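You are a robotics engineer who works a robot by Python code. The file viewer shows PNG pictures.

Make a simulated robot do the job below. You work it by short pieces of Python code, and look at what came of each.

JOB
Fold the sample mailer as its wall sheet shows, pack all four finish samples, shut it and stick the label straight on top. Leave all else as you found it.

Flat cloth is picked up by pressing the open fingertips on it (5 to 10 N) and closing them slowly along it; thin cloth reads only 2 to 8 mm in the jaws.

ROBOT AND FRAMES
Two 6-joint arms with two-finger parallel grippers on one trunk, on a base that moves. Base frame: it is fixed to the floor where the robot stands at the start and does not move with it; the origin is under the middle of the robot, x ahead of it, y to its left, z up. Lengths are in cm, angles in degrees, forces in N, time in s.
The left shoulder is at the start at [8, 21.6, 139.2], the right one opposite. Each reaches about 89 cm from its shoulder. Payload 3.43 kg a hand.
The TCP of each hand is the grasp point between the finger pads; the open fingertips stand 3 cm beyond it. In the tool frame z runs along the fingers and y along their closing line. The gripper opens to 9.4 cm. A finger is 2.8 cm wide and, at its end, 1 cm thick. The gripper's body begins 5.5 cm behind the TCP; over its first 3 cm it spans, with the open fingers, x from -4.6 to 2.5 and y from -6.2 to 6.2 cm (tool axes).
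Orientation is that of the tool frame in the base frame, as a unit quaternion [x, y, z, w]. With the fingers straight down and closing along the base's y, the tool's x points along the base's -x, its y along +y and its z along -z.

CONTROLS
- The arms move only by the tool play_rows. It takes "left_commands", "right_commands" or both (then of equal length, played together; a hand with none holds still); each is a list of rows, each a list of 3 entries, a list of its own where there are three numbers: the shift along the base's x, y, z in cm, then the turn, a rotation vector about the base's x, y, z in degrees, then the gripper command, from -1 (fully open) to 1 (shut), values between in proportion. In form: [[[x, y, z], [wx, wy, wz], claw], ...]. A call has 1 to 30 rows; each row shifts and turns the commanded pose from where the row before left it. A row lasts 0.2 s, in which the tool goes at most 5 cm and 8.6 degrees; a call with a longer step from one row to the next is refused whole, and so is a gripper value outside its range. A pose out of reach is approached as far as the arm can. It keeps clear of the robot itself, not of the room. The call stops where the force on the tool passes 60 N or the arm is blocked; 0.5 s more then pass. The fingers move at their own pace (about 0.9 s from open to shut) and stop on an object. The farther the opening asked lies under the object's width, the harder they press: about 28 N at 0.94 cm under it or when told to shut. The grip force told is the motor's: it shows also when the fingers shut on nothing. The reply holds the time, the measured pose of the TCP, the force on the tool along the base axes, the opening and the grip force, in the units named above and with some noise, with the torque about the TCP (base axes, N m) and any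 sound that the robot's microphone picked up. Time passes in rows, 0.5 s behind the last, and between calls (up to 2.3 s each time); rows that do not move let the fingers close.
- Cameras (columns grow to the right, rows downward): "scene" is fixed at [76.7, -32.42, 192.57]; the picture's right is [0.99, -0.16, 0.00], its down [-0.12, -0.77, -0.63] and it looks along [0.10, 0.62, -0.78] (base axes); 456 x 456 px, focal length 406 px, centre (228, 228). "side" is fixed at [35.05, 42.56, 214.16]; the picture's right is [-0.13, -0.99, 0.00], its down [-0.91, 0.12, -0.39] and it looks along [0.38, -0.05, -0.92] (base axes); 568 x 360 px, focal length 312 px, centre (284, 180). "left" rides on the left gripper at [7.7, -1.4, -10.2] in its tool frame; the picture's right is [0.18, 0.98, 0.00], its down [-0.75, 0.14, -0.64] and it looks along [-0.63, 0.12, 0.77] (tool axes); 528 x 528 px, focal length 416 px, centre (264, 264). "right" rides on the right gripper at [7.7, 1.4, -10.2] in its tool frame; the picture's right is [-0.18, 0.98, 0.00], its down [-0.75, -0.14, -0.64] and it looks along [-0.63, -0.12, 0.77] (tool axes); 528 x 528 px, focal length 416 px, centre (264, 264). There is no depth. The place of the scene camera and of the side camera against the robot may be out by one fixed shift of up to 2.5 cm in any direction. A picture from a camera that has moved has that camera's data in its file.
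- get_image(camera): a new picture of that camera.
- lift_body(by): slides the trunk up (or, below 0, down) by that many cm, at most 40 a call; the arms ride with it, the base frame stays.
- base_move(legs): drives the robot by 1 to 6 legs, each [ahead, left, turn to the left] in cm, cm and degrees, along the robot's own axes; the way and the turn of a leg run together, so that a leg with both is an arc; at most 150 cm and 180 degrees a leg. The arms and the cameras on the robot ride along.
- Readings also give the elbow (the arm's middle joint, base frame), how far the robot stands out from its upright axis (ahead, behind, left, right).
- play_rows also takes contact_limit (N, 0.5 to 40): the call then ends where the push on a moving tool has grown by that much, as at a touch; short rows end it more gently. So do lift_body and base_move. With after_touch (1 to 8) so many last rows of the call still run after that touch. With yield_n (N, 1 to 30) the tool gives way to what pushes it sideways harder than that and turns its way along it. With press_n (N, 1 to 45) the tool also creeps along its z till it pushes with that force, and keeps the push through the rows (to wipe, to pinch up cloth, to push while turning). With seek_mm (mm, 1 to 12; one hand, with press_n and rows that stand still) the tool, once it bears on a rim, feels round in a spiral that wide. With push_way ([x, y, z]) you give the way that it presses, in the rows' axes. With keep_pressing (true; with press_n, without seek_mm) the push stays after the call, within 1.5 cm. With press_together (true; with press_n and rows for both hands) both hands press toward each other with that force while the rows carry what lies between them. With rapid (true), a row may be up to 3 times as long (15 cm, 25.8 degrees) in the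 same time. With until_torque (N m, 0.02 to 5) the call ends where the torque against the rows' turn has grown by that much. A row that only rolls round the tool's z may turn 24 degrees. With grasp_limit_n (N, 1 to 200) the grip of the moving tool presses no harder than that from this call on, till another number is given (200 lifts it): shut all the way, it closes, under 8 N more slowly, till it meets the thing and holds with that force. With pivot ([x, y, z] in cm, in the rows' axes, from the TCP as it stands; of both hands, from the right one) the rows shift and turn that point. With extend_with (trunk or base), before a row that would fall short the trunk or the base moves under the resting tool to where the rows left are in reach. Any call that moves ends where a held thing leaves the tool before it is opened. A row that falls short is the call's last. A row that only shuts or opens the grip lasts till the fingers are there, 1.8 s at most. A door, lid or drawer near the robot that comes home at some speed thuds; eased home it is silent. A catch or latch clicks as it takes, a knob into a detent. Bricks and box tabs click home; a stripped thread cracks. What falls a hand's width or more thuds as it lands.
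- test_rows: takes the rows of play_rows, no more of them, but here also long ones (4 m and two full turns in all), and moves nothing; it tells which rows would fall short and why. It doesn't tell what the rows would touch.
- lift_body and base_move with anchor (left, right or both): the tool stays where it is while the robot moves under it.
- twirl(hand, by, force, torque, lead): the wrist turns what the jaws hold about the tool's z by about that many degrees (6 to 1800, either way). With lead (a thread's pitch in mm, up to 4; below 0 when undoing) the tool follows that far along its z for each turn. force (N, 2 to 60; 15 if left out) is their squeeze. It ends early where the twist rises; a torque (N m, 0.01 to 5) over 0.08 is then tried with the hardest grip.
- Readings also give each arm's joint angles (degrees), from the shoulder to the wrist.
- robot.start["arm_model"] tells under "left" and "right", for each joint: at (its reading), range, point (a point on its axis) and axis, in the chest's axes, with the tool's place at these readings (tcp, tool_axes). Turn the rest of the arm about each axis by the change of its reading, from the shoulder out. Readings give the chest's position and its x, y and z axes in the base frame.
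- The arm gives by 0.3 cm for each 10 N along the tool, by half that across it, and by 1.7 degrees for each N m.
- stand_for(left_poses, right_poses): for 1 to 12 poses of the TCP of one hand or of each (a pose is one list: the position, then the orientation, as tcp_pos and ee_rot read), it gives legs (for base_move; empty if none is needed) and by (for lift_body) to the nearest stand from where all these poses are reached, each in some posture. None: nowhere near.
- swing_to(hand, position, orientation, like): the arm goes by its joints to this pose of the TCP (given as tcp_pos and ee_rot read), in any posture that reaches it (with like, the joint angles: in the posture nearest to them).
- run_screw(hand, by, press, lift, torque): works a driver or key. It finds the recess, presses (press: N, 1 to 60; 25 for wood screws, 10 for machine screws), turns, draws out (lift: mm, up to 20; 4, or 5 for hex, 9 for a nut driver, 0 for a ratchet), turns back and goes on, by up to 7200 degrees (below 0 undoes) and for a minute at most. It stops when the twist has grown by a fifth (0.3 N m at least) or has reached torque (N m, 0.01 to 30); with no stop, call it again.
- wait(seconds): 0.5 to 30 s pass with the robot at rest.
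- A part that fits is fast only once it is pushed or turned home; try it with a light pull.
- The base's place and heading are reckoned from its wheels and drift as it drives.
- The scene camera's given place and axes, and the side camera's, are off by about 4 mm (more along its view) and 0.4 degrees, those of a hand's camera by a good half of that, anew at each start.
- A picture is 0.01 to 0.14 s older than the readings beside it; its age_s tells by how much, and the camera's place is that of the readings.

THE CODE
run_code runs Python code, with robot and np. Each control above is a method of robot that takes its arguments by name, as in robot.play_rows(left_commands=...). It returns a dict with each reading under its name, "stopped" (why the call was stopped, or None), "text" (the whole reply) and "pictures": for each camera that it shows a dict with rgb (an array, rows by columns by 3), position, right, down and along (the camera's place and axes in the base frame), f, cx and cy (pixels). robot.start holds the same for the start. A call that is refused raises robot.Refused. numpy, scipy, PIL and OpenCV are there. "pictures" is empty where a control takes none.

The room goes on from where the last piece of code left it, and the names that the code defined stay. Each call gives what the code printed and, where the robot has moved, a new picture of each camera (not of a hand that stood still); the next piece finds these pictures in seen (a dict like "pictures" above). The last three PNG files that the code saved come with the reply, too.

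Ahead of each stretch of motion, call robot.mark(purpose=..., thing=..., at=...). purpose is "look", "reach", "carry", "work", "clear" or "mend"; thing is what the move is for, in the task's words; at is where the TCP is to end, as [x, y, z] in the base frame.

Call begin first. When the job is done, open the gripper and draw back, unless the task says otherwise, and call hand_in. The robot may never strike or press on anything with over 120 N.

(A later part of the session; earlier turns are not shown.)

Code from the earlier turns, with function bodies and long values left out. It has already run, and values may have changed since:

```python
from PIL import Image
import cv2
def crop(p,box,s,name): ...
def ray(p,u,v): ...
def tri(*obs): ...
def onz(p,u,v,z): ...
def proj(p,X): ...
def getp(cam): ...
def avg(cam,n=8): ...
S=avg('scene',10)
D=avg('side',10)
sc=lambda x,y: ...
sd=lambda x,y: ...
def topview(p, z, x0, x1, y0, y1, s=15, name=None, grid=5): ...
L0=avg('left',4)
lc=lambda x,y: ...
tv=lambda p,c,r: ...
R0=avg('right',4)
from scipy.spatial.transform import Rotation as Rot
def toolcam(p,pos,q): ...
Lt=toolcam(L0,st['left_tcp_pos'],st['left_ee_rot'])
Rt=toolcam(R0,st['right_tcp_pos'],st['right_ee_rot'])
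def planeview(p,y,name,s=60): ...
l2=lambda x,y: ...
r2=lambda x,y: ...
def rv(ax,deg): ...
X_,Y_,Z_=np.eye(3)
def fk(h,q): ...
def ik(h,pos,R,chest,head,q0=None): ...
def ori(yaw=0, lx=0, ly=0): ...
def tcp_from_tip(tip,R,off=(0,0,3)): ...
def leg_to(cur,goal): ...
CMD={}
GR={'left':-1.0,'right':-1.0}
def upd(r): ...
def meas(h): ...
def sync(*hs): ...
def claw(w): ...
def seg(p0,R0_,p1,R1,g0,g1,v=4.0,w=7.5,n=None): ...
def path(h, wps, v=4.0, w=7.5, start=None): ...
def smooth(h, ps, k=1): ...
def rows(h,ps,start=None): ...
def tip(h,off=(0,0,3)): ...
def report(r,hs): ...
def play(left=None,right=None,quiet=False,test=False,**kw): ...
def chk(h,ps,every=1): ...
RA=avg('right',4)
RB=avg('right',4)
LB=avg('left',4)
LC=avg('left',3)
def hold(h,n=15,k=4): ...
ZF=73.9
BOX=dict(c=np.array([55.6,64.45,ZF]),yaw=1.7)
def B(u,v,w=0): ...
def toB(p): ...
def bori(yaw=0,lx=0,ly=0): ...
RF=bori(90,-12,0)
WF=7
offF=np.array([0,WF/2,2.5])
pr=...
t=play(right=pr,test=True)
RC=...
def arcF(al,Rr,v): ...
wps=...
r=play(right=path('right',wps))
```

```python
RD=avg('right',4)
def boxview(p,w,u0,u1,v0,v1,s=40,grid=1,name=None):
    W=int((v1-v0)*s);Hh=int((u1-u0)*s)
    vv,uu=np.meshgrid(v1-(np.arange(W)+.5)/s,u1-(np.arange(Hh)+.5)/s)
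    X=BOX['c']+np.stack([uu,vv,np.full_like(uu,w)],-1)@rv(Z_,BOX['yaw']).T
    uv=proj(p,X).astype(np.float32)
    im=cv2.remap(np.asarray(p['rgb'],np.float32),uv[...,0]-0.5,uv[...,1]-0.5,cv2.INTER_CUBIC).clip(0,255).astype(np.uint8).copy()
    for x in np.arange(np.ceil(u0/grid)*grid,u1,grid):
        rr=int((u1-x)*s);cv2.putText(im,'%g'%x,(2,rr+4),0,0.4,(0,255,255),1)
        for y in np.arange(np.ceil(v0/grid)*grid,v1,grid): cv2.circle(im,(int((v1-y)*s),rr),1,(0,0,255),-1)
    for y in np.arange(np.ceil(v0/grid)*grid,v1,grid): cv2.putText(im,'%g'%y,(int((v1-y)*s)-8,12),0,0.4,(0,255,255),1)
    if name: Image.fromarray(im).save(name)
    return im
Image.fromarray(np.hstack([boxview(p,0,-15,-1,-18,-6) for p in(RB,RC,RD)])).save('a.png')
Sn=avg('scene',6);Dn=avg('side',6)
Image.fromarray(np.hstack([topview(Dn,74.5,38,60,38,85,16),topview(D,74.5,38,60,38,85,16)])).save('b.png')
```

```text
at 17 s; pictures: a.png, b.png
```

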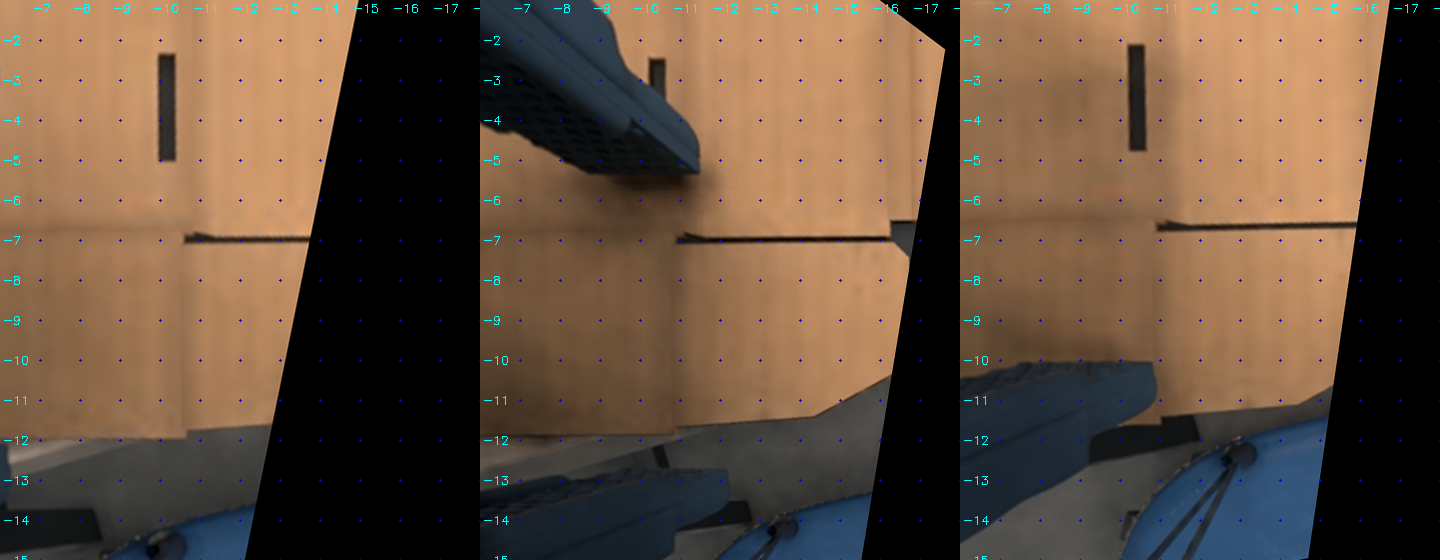

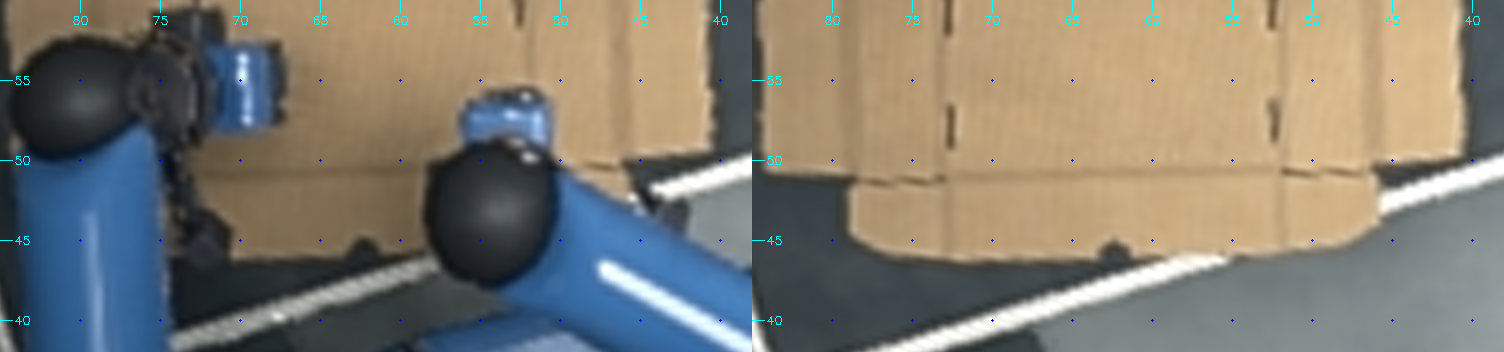

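```python
def zoom(p,c,half=40,s=6,pts=None,gam=0.6):
    u0,v0=int(c[0]-half),int(c[1]-half)
    im=Image.fromarray((255*(np.asarray(p['rgb'],float).clip(0,255)/255)**gam).astype(np.uint8)).crop((u0,v0,u0+2*half,v0+2*half)).resize((2*half*s,2*half*s),Image.BICUBIC)
    im=np.array(im)
    if pts is not None:
        for u,v in pts: cv2.circle(im,(int((u-u0)*s),int((v-v0)*s)),2,(255,0,0),-1)
    return im
def fpts(w,sg): return np.array([[x,sg*(w/2+y),z] for x in(-1.4,1.4) for y,z in((0,3),(1,3),(0,2),(0,1),(0,0))])
ims=[]
for p,t,w in((R0,Rt,9.38),(RD,Rt,7.01),(L0,Lt,9.41)):
    row=[]
    for sg in(1,-1):
        uv=proj(t,fpts(w,sg));row.append(zoom(p,uv[[0,1,5,6]].mean(0),55,4,uv))
    ims.append(np.vstack(row))
Image.fromarray(np.hstack(ims)).save('a.png')
```

```text
at 17 s; pictures: a.png
```

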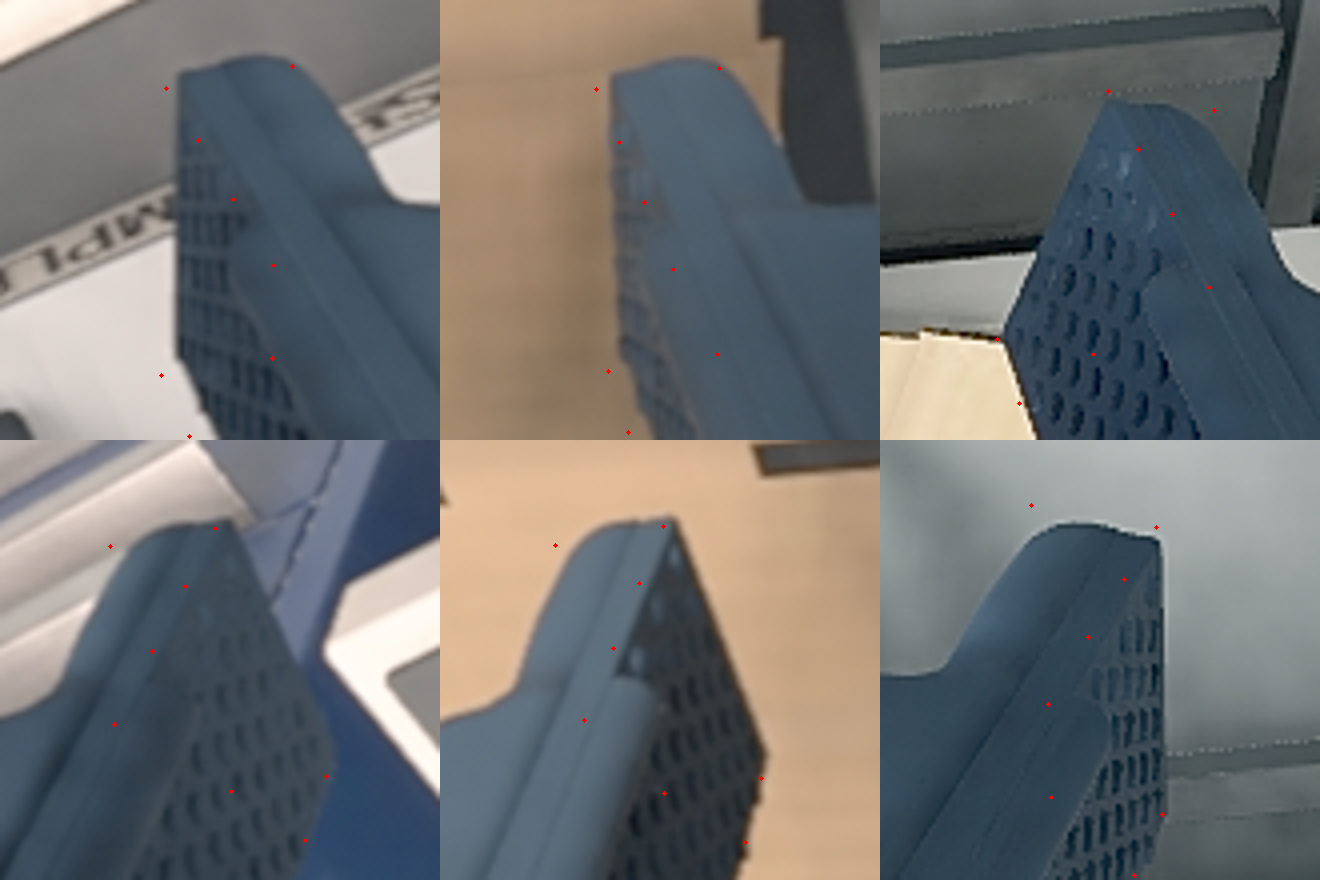

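```python
_getp=getp
def fixcam(p,cam):
    p=dict(p)
    if cam=='right': p['cx']=267.0;p['cy']=259.8
    if cam=='left': p['cx']=264.4;p['cy']=264.3
    return p
def getp(cam): return fixcam(_getp(cam),cam)
RA,RB,RC,RD=[fixcam(p,'right') for p in(RA,RB,RC,RD)];LB,LC=[fixcam(p,'left') for p in(LB,LC)]
LD=avg('left',6)
a=boxview(LD,0,-7.5,8,8,12.5,s=70,grid=1);b=boxview(LB,0,-7.5,8,8,12.5,s=70);c=boxview(RD,0,-7.5,8,-12.5,-8,s=70);d=boxview(RB,0,-7.5,8,-12.5,-8,s=70)
g=lambda im:(255*(im/255.)**0.6).astype(np.uint8)
Image.fromarray(g(np.hstack([a,b,c,d]))).save('a.png')
Image.fromarray(np.hstack([zoom(LD,(430,157),50,6,gam=.5),zoom(LB,(415,232),50,6,gam=.5)])).save('b.png')
print(toB(LD['position']),toB(LB['position']),toB(RD['position']))
```

```text
[-10.43557216   7.38283371  11.54      ] [-10.03930817   7.25102003  19.59      ] [-10.74166613 -18.09930134  15.77      ]
at 17 s; pictures: a.png, b.png
```

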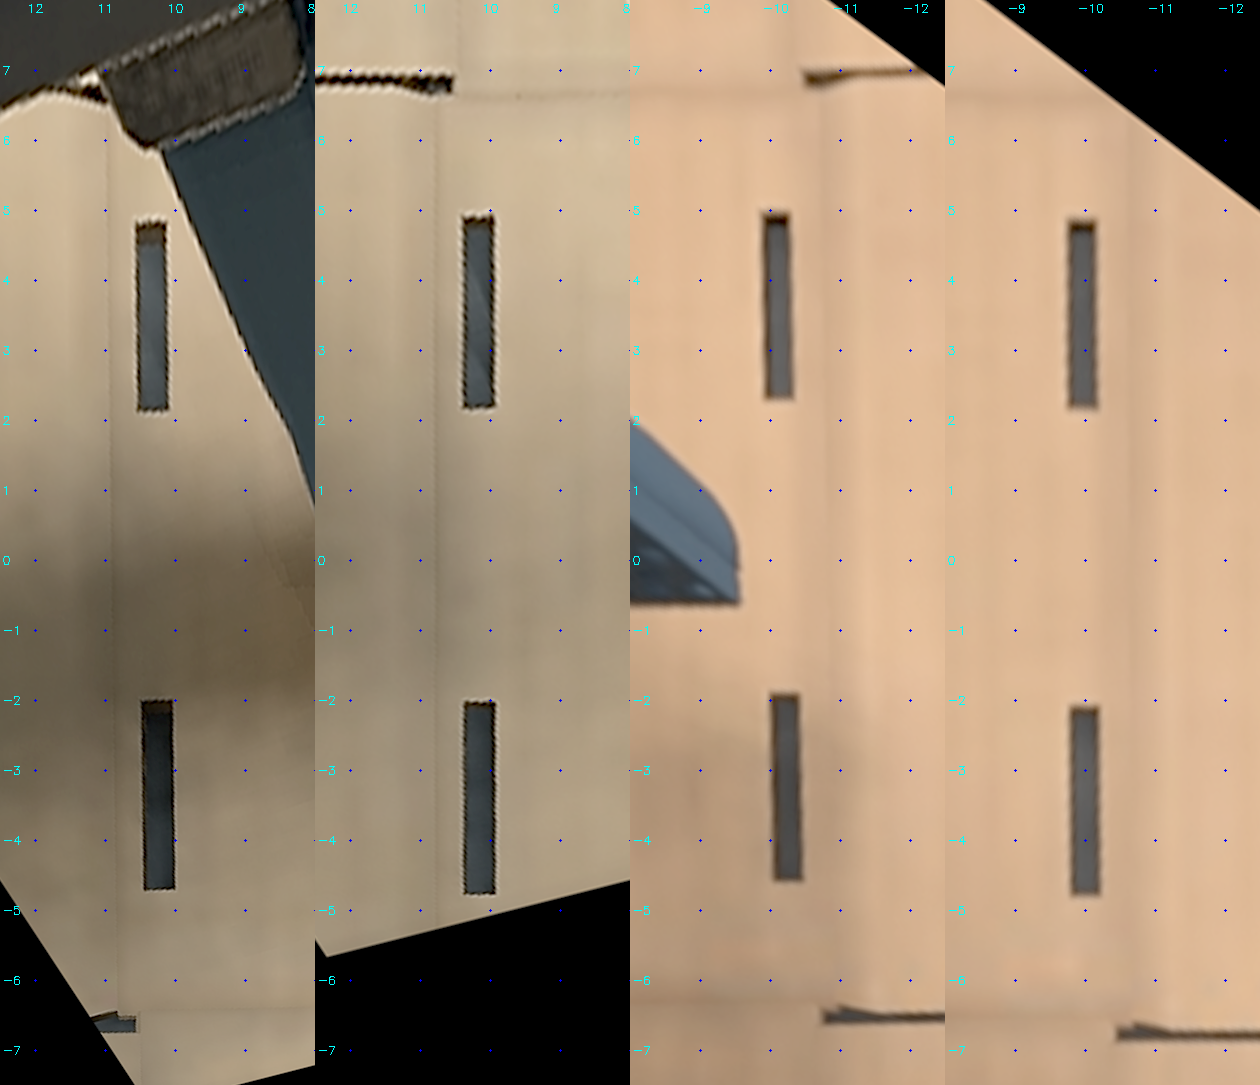

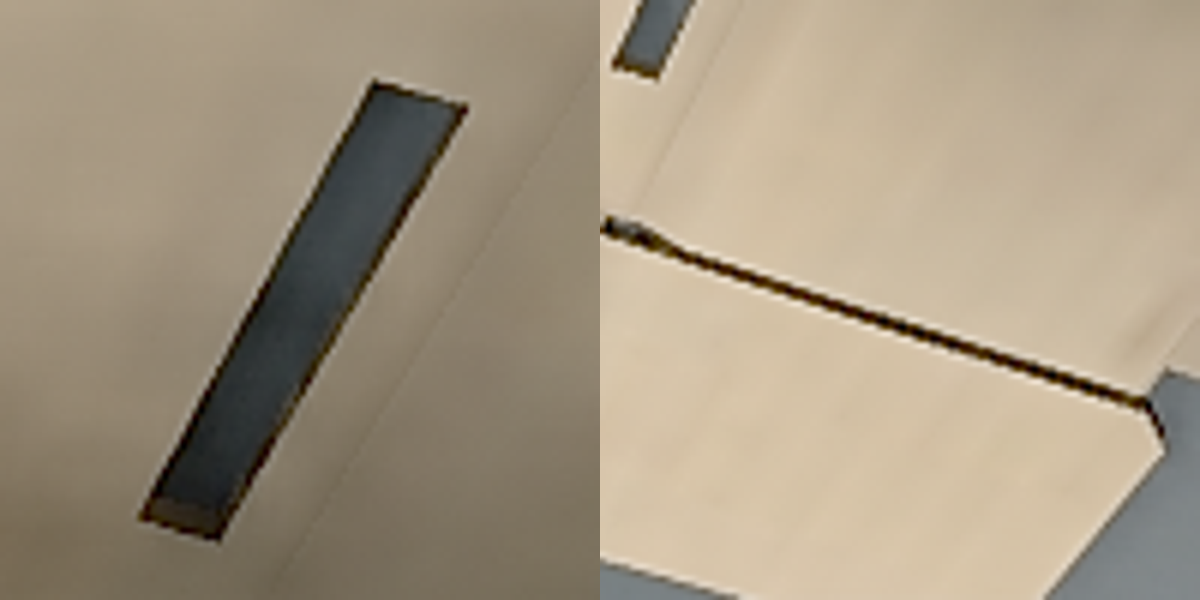

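```python
BOX['c']=BOX['c']+np.array([0.1,0.08,0]);BOX['yaw']+=0.4
RF=bori(90,-4,0);offT=np.array([0,WF/2,3.0])
pr=path('right',[(tcp_from_tip(B(-12.1,-5.2,1.2),RF,offT),RF,claw(WF),dict(v=2)),(tcp_from_tip(B(-12.1,-5.2,0.5),RF,offT),RF,claw(WF),dict(n=2))])
t=play(right=pr,test=True)
if 'every row' in t['text']:
    robot.mark(purpose='mend',thing='front wall edge, second try',at=[float(a) for a in pr[-1][0]])
    r=play(right=pr)
    r=play(right=path('right',[(tcp_from_tip(B(-12.1,-5.2,-0.7),RF,offT),RF,claw(WF),dict(v=0.12))]),contact_limit=2.5)
    print(toB(tip('right',offT)).round(2),toB(tip('right',offT*[1,-1,1])).round(2),r['left_force'])
    RE=avg('right',3);boxview(RE,0,-15,-1,-14,0,s=60,name='a.png')
```

```text
every row is in reach
right tcp [47.37 59.32 77.76] tip [47.58 59.34 74.77] err [0.29 0.31 0.12] 0.4deg F [1.0, -0.2, -0.2] T [-0.01, 0.03, 0.01] w 7.01 gf 0.1 q [-49.9, -7.1, 0.0, 95.4, -3.5, -86.2, -27.6]
stopped: None | clock: 18.3 | right joints allow a turn about the tool's z of: [200.0, -140.0]
right tcp [47.3  59.13 76.98] tip [47.51 59.16 73.99] err [0.22 0.12 0.54] 0.4deg F [-0.6, -0.3, -0.1] T [-0.01, 0.02, 0.0] w 7.01 gf 0.1 q [-50.0, -7.1, 0.0, 93.9, -3.5, -84.7, -27.4]
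stopped: stopped in row 9 (right hand): the force on the tool changed by as much as was asked; the commanded pose now lies on the row's line, as far along as the tool got | clock: 20.6 | right joints allow a turn about the tool's z of: [200.0, -140.0] | stopped in row 9 (right hand): the force on the tool changed by as much as was asked; the commanded pose now lies on the row's line, as far along as the tool got
[-11.87  -5.07  -0.16] [-4.89 -5.06  0.34] [-1.0, 0.2, 14.2]
at 21 s; pictures: scene, right, side, a.png
```

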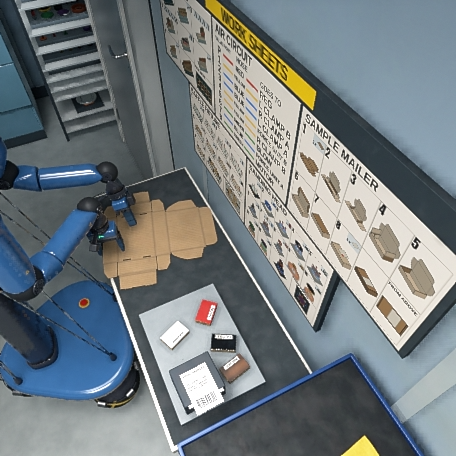

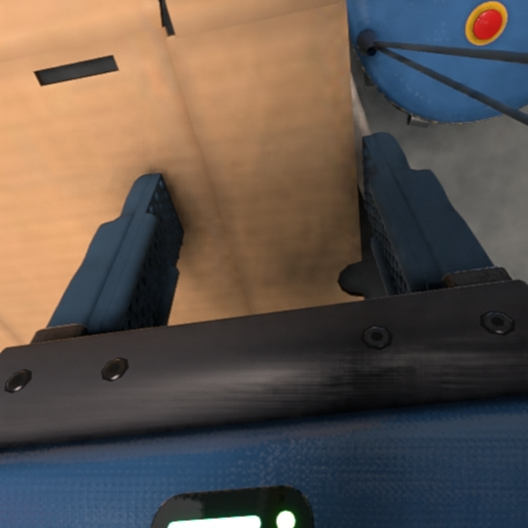

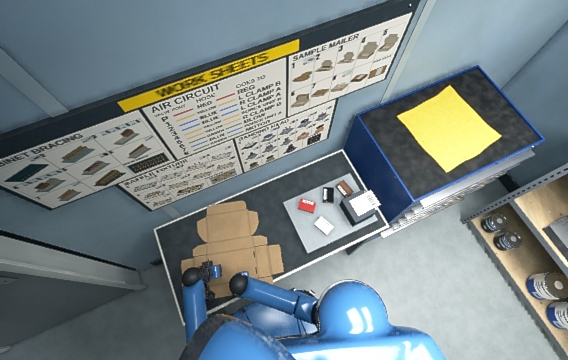

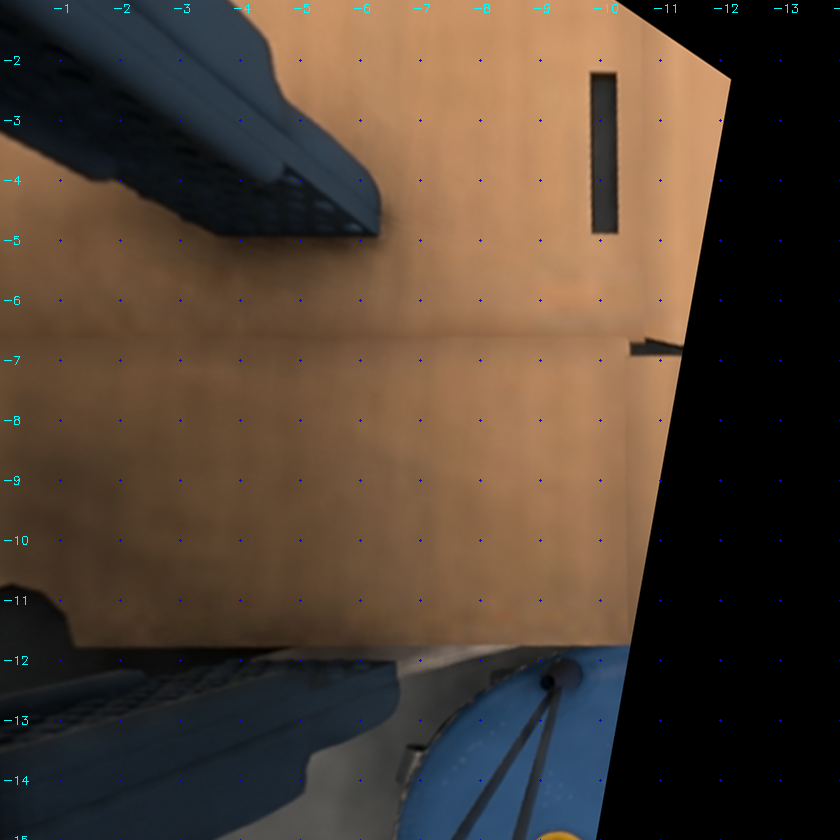

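```python
import re
def play(left=None,right=None,quiet=False,test=False,**kw):
    d={h:list(ps) for h,ps in(('left',left),('right',right)) if ps}
    n=max(len(p) for p in d.values())
    for h in d: d[h]+= [d[h][-1]]*(n-len(d[h]))
    if test:
        t=robot.test_rows(**{h+'_commands':rows(h,d[h][:30]) for h in d})
        if 'every row' not in t['text']: print(t['text'])
        return 'every row' in t['text']
    for i in range(0,n,30):
        c0={h:CMD[h] for h in d}
        r=upd(robot.play_rows(**{h+'_commands':rows(h,d[h][i:i+30]) for h in d},**kw))
        for h in d: CMD[h]=d[h][i:i+30][-1][:2];GR[h]=d[h][i:i+30][-1][2]
        if r['stopped']:
            m=re.search(r'row (\d+)',r['stopped'])
            for h in d:
                pm,Rm=meas(h)
                if m and "row's line" in r['stopped'] and 'after_touch' not in kw:
                    k=int(m.group(1))-1;seq=[c0[h]]+d[h][i:i+30];a,b=seq[k][0],seq[k+1][0];e=b-a
                    CMD[h]=(a+e*((pm-a)@e)/(e@e),seq[k][1] if Rot.from_matrix(seq[k][1]@seq[k+1][1].T).magnitude()<1e-3 else Rm) if e@e>1e-6 else (a,seq[k][1])
                else: CMD[h]=(pm,Rm)
        elif 'press_n' in kw:
            for h in d:
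                pm,Rm=meas(h);e=np.array(kw.get('push_way',CMD[h][1][:,2]),float);e/=np.linalg.norm(e)
                CMD[h]=(CMD[h][0]+e*((pm-CMD[h][0])@e+0.015*abs(np.array(r[h+'_force'])@e)),CMD[h][1])
        elif 'yield_n' in kw: sync(*d)
        if not quiet or r['stopped']: report(r,d)
        if r['stopped']: break
    return r
def report(r,hs):
    for h in hs:
        p,R=meas(h)
        print(h,'tcp',p.round(2),'tipB',toB(tip(h)).round(2),'err',(p-CMD[h][0]).round(2),'%.1fdeg'%np.degrees(Rot.from_matrix(R@CMD[h][1].T).magnitude()),'F',r[h+'_force'],'T',r[h+'_wrist_torque'],'w',r[h+'_width'],'gf',r[h+'_grip_force'],'q',np.round(r[h+'_joint angles']).astype(int).tolist())
    ex=[l[:160] for l in r['text'].split('\n') if not l.startswith(('left_','right_','trunk travel','robot x','stands out','chest','left joints','right joints'))]
    print('   ',' | '.join(ex))
def rel(h,steps,g=None):
    p,R=CMD[h];out=[]
    for s in steps:
        p=p+rv(Z_,BOX['yaw'])@np.array(s,float);out.append((p,R,GR[h] if g is None else g))
    return out
def bdir(*a): return [float(x) for x in rv(Z_,BOX['yaw'])@np.array(a,float)]
robot.mark(purpose='work',thing='fold the front wall up',at=[float(a) for a in CMD['right'][0]+[0.5,0,1.2]])
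r=hold('left',25,2)
r=play(right=rel('right',[(0,0,0)]*4),press_n=6,push_way=bdir(1,0,0));print(toB(tip('right',offT)).round(2),r['left_force'])
r=play(right=rel('right',[(0,0,.1),(0,0,.15),(0,0,.2),(0,0,.25),(0,0,.25),(0,0,.25)]),press_n=6,push_way=bdir(1,0,0));print(toB(tip('right',offT)).round(2),r['left_force'])
```

```text
left tcp [54.43 70.72 77.13] tipB [-0.44  5.46  0.4 ] err [-0.06 -0.05  0.36] 0.2deg F [-1.8, -0.6, 24.3] T [-0.06, 0.21, -0.03] w 0.0 gf 21.2 q [-9, -10, 0, 95, 16, -74, -7]
    clock: 21.2
right tcp [47.41 59.03 76.92] tipB [-8.29 -5.17  0.03] err [-0.05 -0.11 -0.06] 0.3deg F [-3.5, 0.6, -0.3] T [-0.02, 0.11, 0.02] w 7.08 gf 2.6 q [-49, -7, 0, 94, -3, -85, -28]
    clock: 22.2
[-11.78  -5.18  -0.21] [-1.6, -1.5, 23.7]
right tcp [47.77 59.   78.13] tipB [-7.92 -5.22  1.24] err [ 0.   -0.15 -0.05] 0.2deg F [-0.3, 1.2, -1.0] T [0.01, 0.05, 0.01] w 7.02 gf 0.0 q [-49, -7, 0, 96, -3, -87, -29]
    clock: 23.9
[-11.41  -5.22   0.99] [-1.9, -1.2, 24.2]
at 24 s; pictures: scene, right, side
```

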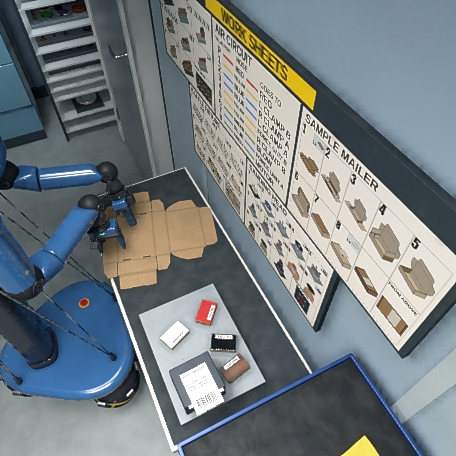

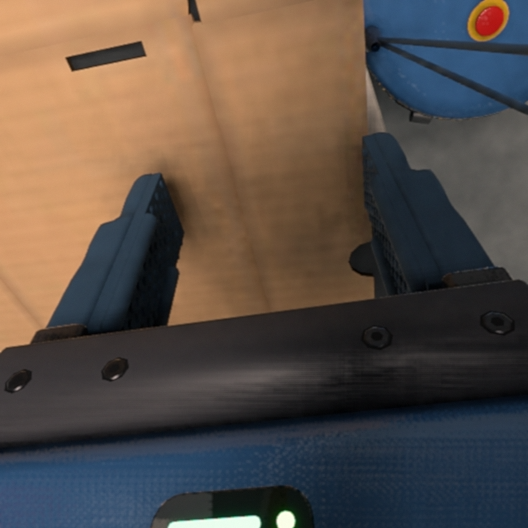

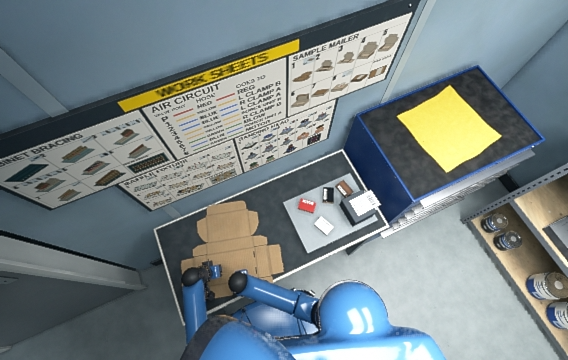

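```python
RG=avg('right',4);LE=avg('left',4)
Image.fromarray(np.hstack([boxview(p,0,-15,-1,-14,2,s=45) for p in(RE,RG)])).save('a.png')
Sn2=avg('scene',8)
Image.fromarray(np.hstack([zoom(p,(118,255),40,7,gam=1) for p in(S,Sn2)])).save('b.png')
Image.fromarray(np.hstack([LD['rgb'],LE['rgb']]).astype(np.uint8)).save('c.png')
print(toB(RE['position']),toB(RG['position']))
```

```text
[-10.9544599  -12.74714903  12.96      ] [-10.17498375 -12.77573112  14.06      ]
at 24 s; pictures: a.png, b.png, c.png
```

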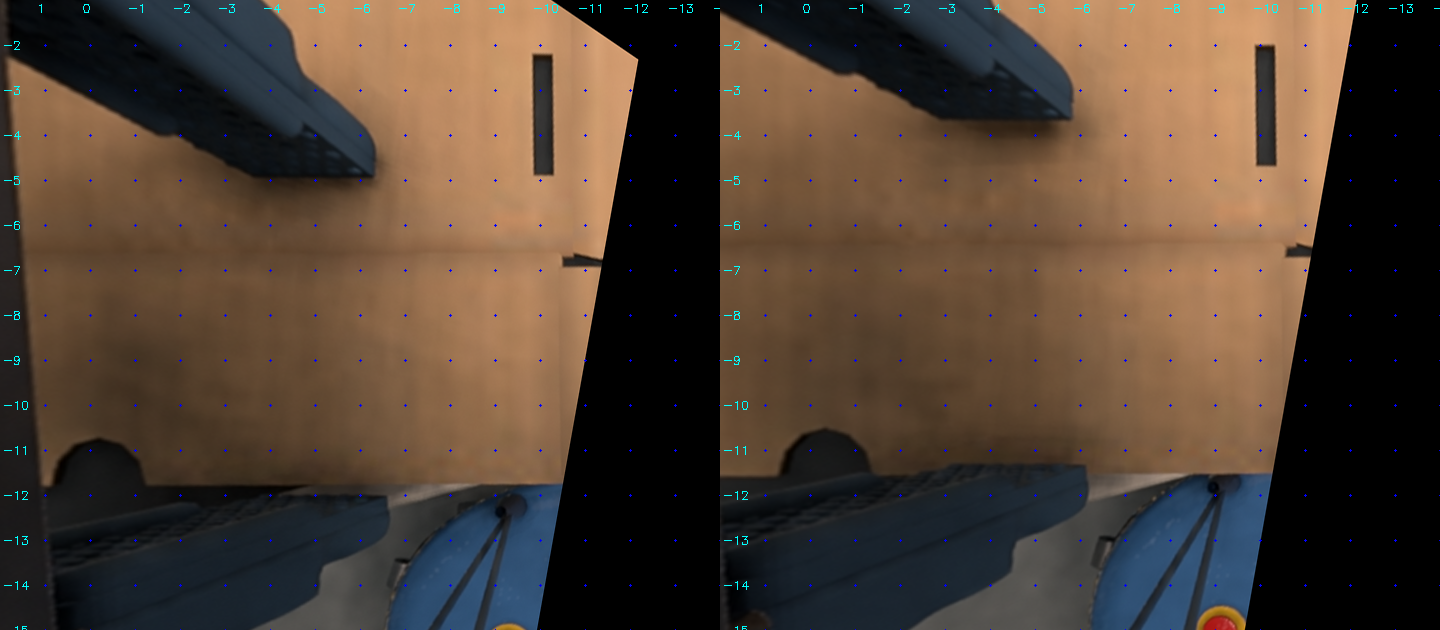

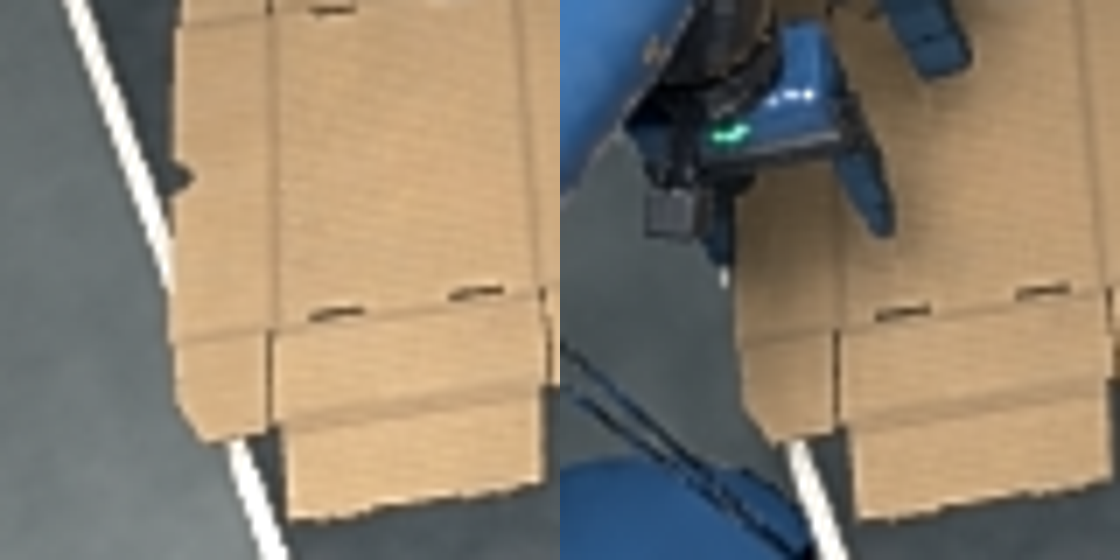

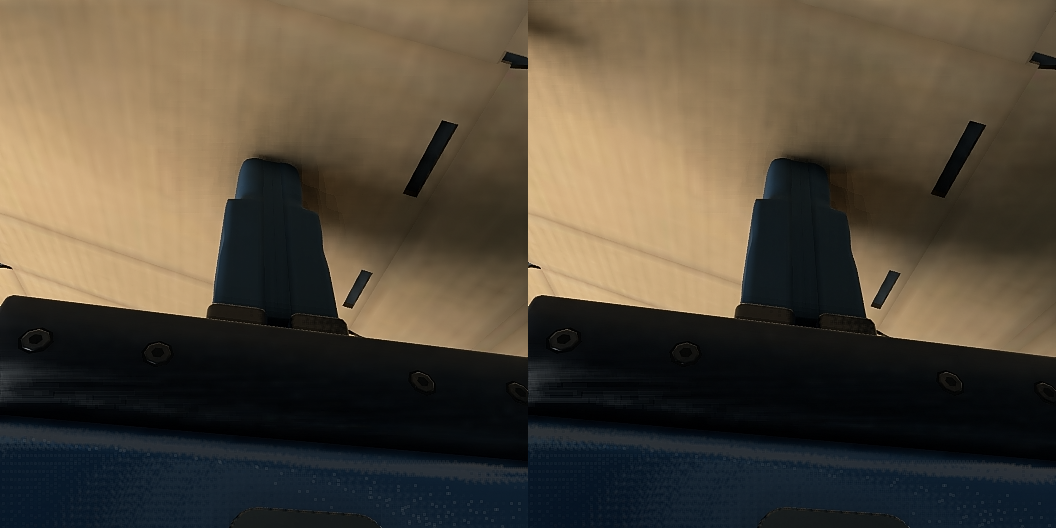

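```python
robot.mark(purpose='mend',thing='slide the blank so that its walls overhang the table',at=[float(a) for a in meas('left')[0]+[-5.9,4.5,0]])
r=hold('left',12,3)
p0=tip('left')
r=upd(robot.base_move(legs=[[-4.6,5.8,0]]));sync();report(r,['left','right']);print(r['robot x, y, heading'])
dd=tip('left')-p0;print(dd);BOX['c']=BOX['c']+[dd[0],dd[1],0]
RG=avg('right',4);LE=avg('left',4)
Image.fromarray(np.hstack([boxview(LE,0,-9,8,-4,14,s=40),boxview(RG,0,-15,2,-14,2,s=40)])).save('a.png')
```

```text
left tcp [54.44 70.72 77.15] tipB [-0.43  5.46  0.41] err [-0.05 -0.05  0.17] 0.2deg F [-0.4, -0.7, 11.3] T [-0.05, 0.05, 0.05] w 0.0 gf 22.4 q [-9, -10, 0, 95, 16, -75, -7]
    clock: 24.6
left tcp [48.41 75.45 77.04] tipB [-6.29 10.4   0.3 ] err [0. 0. 0.] 0.0deg F [-2.2, 3.7, 12.4] T [0.14, 0.14, -0.01] w 0.0 gf 22.0 q [-9, -10, 0, 95, 16, -75, -7]
right tcp [41.83 63.81 78.09] tipB [-13.66  -0.2    1.2 ] err [0. 0. 0.] 0.0deg F [-0.1, 1.0, -0.5] T [0.03, 0.01, -0.03] w 7.02 gf 0.1 q [-49, -7, 0, 96, -3, -87, -29]
    clock: 26.2
[13.63, 54.81, 14.6]
[-6.03226779  4.72806212 -0.10998566]
at 26 s; pictures: scene, right, left, side, a.png
```

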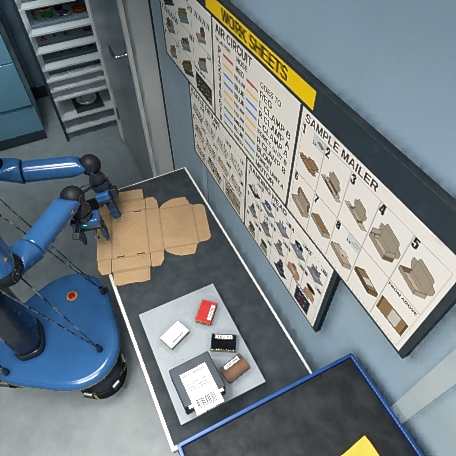

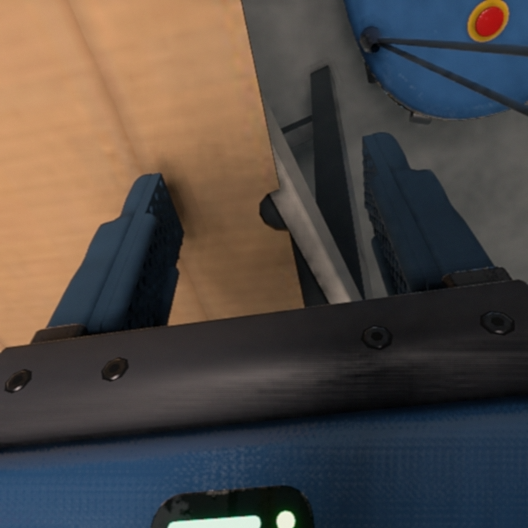

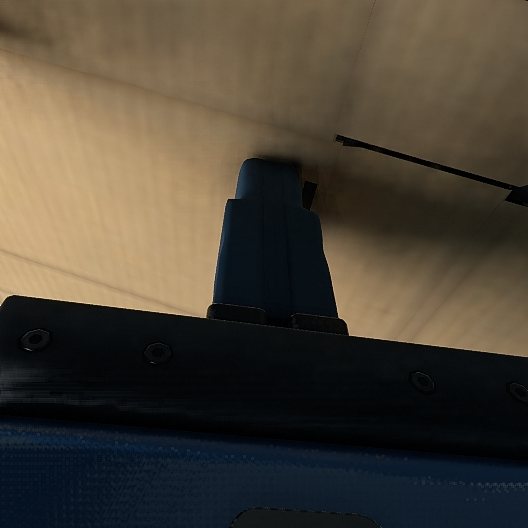

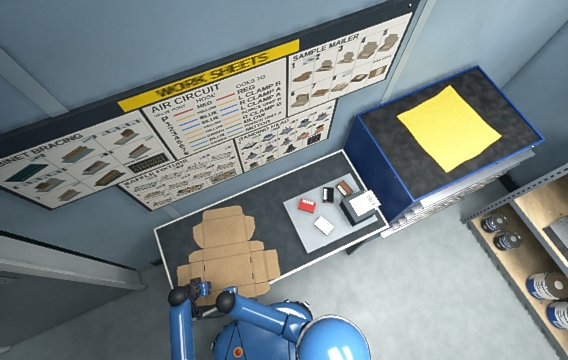

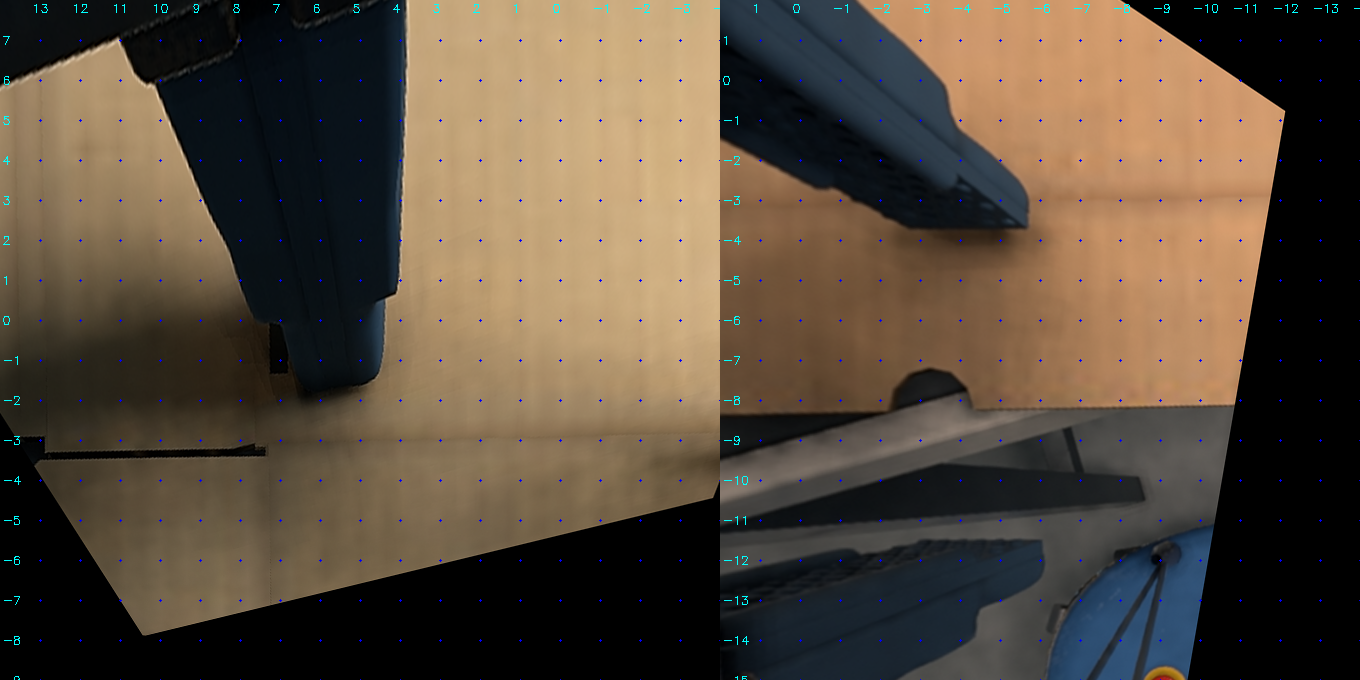

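```python
BOX['c']=B(3.6,-3.03);BOX['yaw']+=1.1;print(BOX)
def T(h,u,v,w,R,off=(0,0,3),g=None,**kw): return (tcp_from_tip(B(u,v,w),R,off),R,g,kw)
RH=bori(0,-12,15)
pl=path('left',[(CMD['left'][0]+[0.3,-0.2,1.0],None,1,dict(n=1)),T('left',-0.8,5.5,1.3,RH,n=3),T('left',-0.8,5.5,0.5,RH,n=2)])
RF=bori(90,-20,0);WF=9.4;offT=np.array([0,WF/2,3.0])
pr=path('right',[T('right',-13.4,-8.7,0.6,RF,offT,-1,n=4),T('right',-12.2,-8.7,-1.7,RF,offT,-1,n=2)])
chk('left',pl);chk('right',pr)
if play(pl,pr,test=True):
    robot.mark(purpose='reach',thing='front wall overhang',at=[float(a) for a in pr[-1][0]])
    r=play(pl,pr)
    r=hold('left',15,4)
    RG=avg('right',4);LE=avg('left',4)
    Image.fromarray(np.hstack([boxview(LE,0,-9,8,-4,14,s=40),boxview(RG,0,-15,2,-18,-2,s=40)])).save('a.png')
```

```text
{'c': array([53.37634486, 66.36201444, 73.9       ]), 'yaw': 3.2}
left n 6 max err 0.00 min margin 39 [-15.  -6.   0.  91.  15. -73.   3.]
right n 6 max err 0.00 min margin 30 [-46. -17.   0. 100. -18. -73. -29.]
left tcp [51.86 72.52 77.2 ] tipB [-0.55  5.47  0.46] err [ 0.25 -0.01 -0.03] 0.2deg F [0.2, 0.1, 0.8] T [0.02, 0.01, -0.03] w 0.0 gf 21.9 q [-15, -6, 0, 91, 14, -73, 2]
right tcp [45.23 57.15 76.5 ] tipB [-7.64 -8.74 -0.23] err [ 0.16 -0.03 -0.13] 0.4deg F [0.2, -1.1, -0.8] T [0.04, -0.01, -0.01] w 9.39 gf 0.1 q [-46, -17, 0, 100, -17, -73, -29]
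    clock: 27.9
left tcp [51.94 72.58 77.12] tipB [-0.48  5.52  0.38] err [0.33 0.05 0.21] 0.3deg F [-2.3, 0.9, 14.3] T [-0.01, 0.19, -0.04] w 0.0 gf 22.2 q [-15, -5, 0, 91, 15, -73, 2]
    clock: 28.8
at 29 s; pictures: scene, right, left, side, a.png
```

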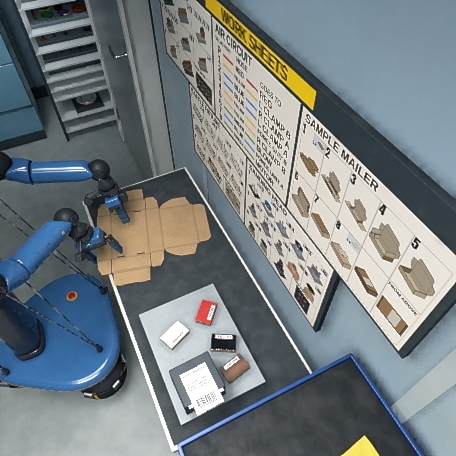

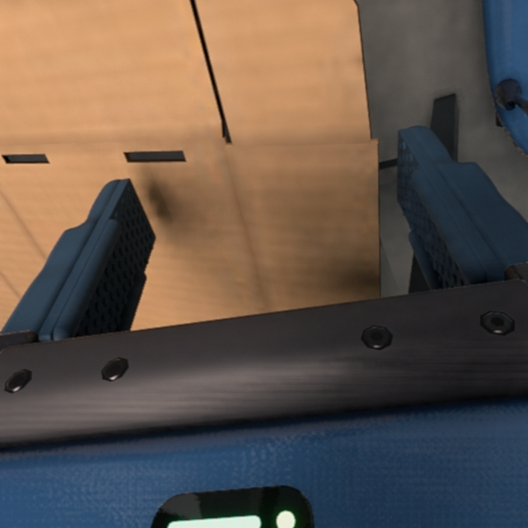

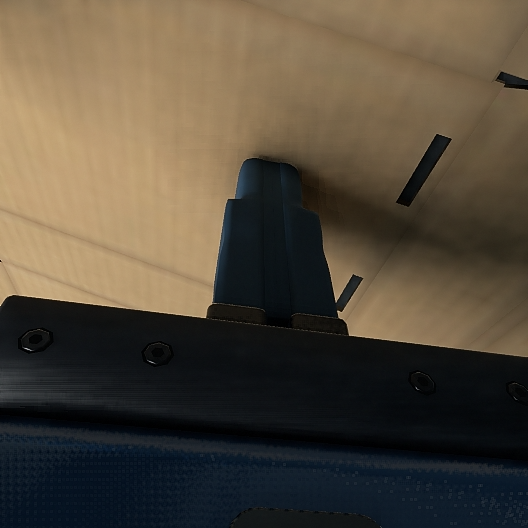

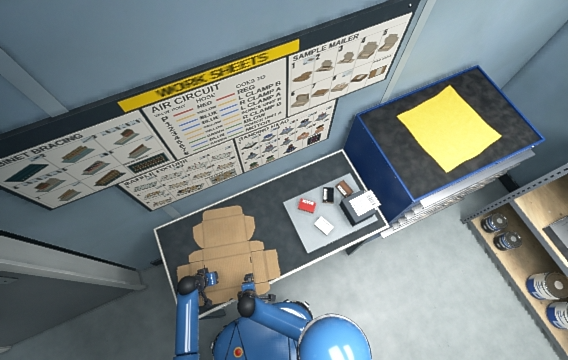

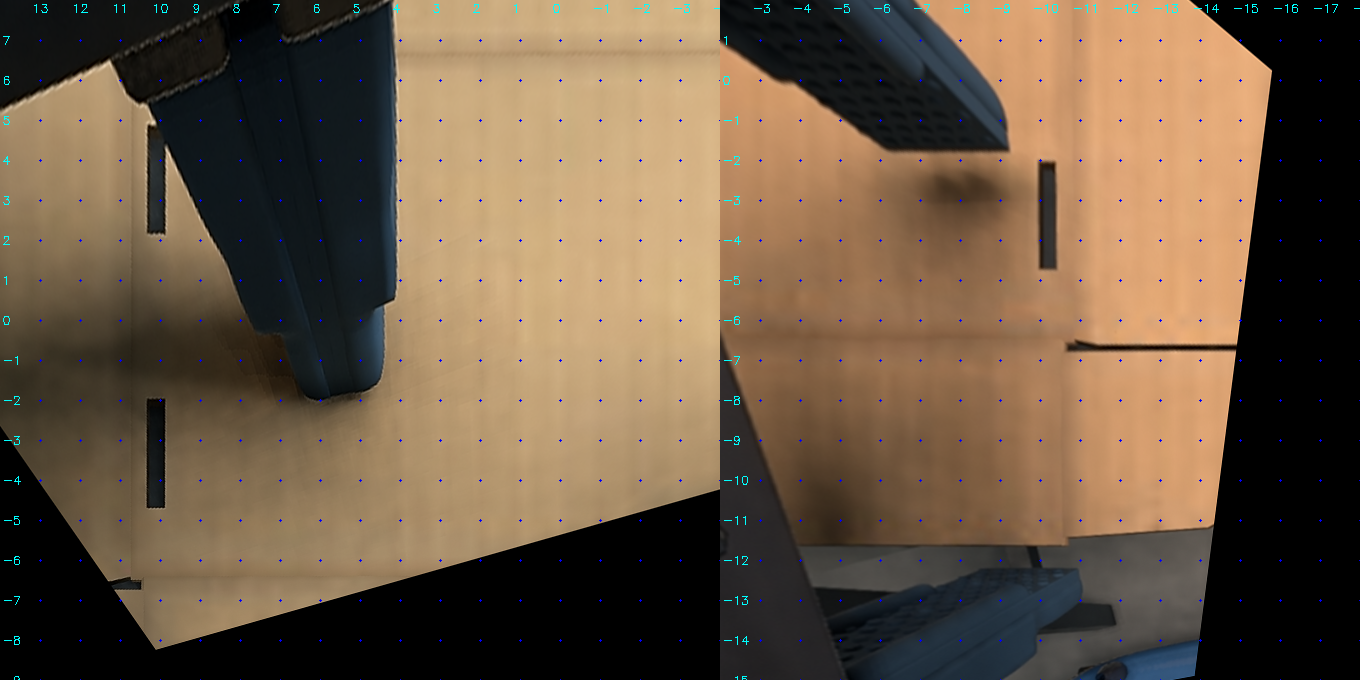

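```python
BOX['c']=B(0.1,0)
def ftip(al,s=1.6):
    a=np.radians(al);l=np.radians(20);return (-6.6-5.1*np.cos(a)+s*np.sin(l),-8.7,-0.2+5.1*np.sin(a)-s*np.cos(l))
pr=path('right',[T('right',*ftip(al),RF,offT,n=n) for al,n in[(0,2),(8,1),(19,1),(30,1),(30,4)]])
robot.mark(purpose='work',thing='fold the front wall up',at=[float(a) for a in pr[-1][0]])
r=play(right=pr);print(toB(tip('right',offT)).round(2),r['left_force'])
r=upd(robot.wait(seconds=0.5)) if False else r
```

```text
right tcp [46.84 56.87 78.98] tipB [-6.15 -9.12  2.25] err [-0.05 -0.42 -0.19] 0.5deg F [-3.3, -1.3, -5.1] T [-0.08, -0.07, 0.09] w 9.39 gf 0.2 q [-43, -16, 0, 104, -16, -76, -34]
    clock: 30.7
[-10.58  -9.14   0.68] [1.8, -1.9, 15.1]
at 31 s; pictures: scene, right, side
```

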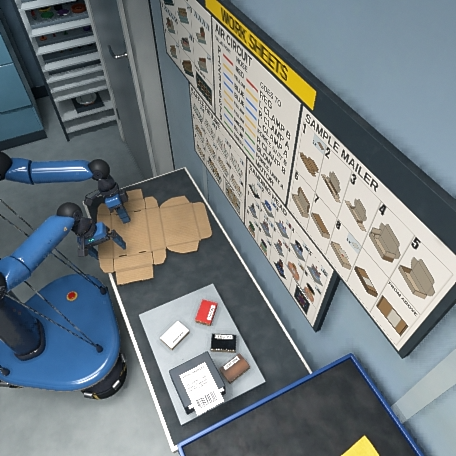

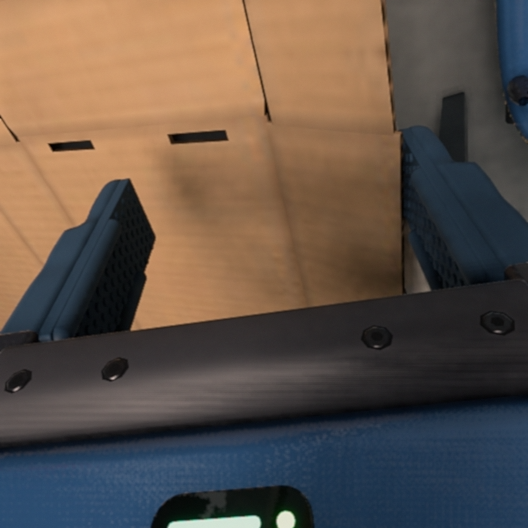

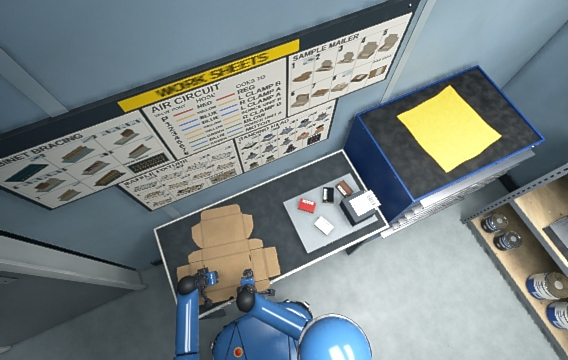

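```python
RG=avg('right',4);LE=avg('left',4);Sn2=avg('scene',6)
Image.fromarray(np.hstack([boxview(LE,0,-9,8,-4,14,s=40),boxview(RG,0,-15,8,-18,-2,s=680/23.)])).save('a.png')
Image.fromarray(np.hstack([zoom(p,(135,240),60,6,gam=1) for p in(Sn2,)])).save('b.png')
print(toB(RG['position']))
```

```text
[-11.86418768 -16.65128306  14.27      ]
at 31 s; pictures: a.png, b.png
```

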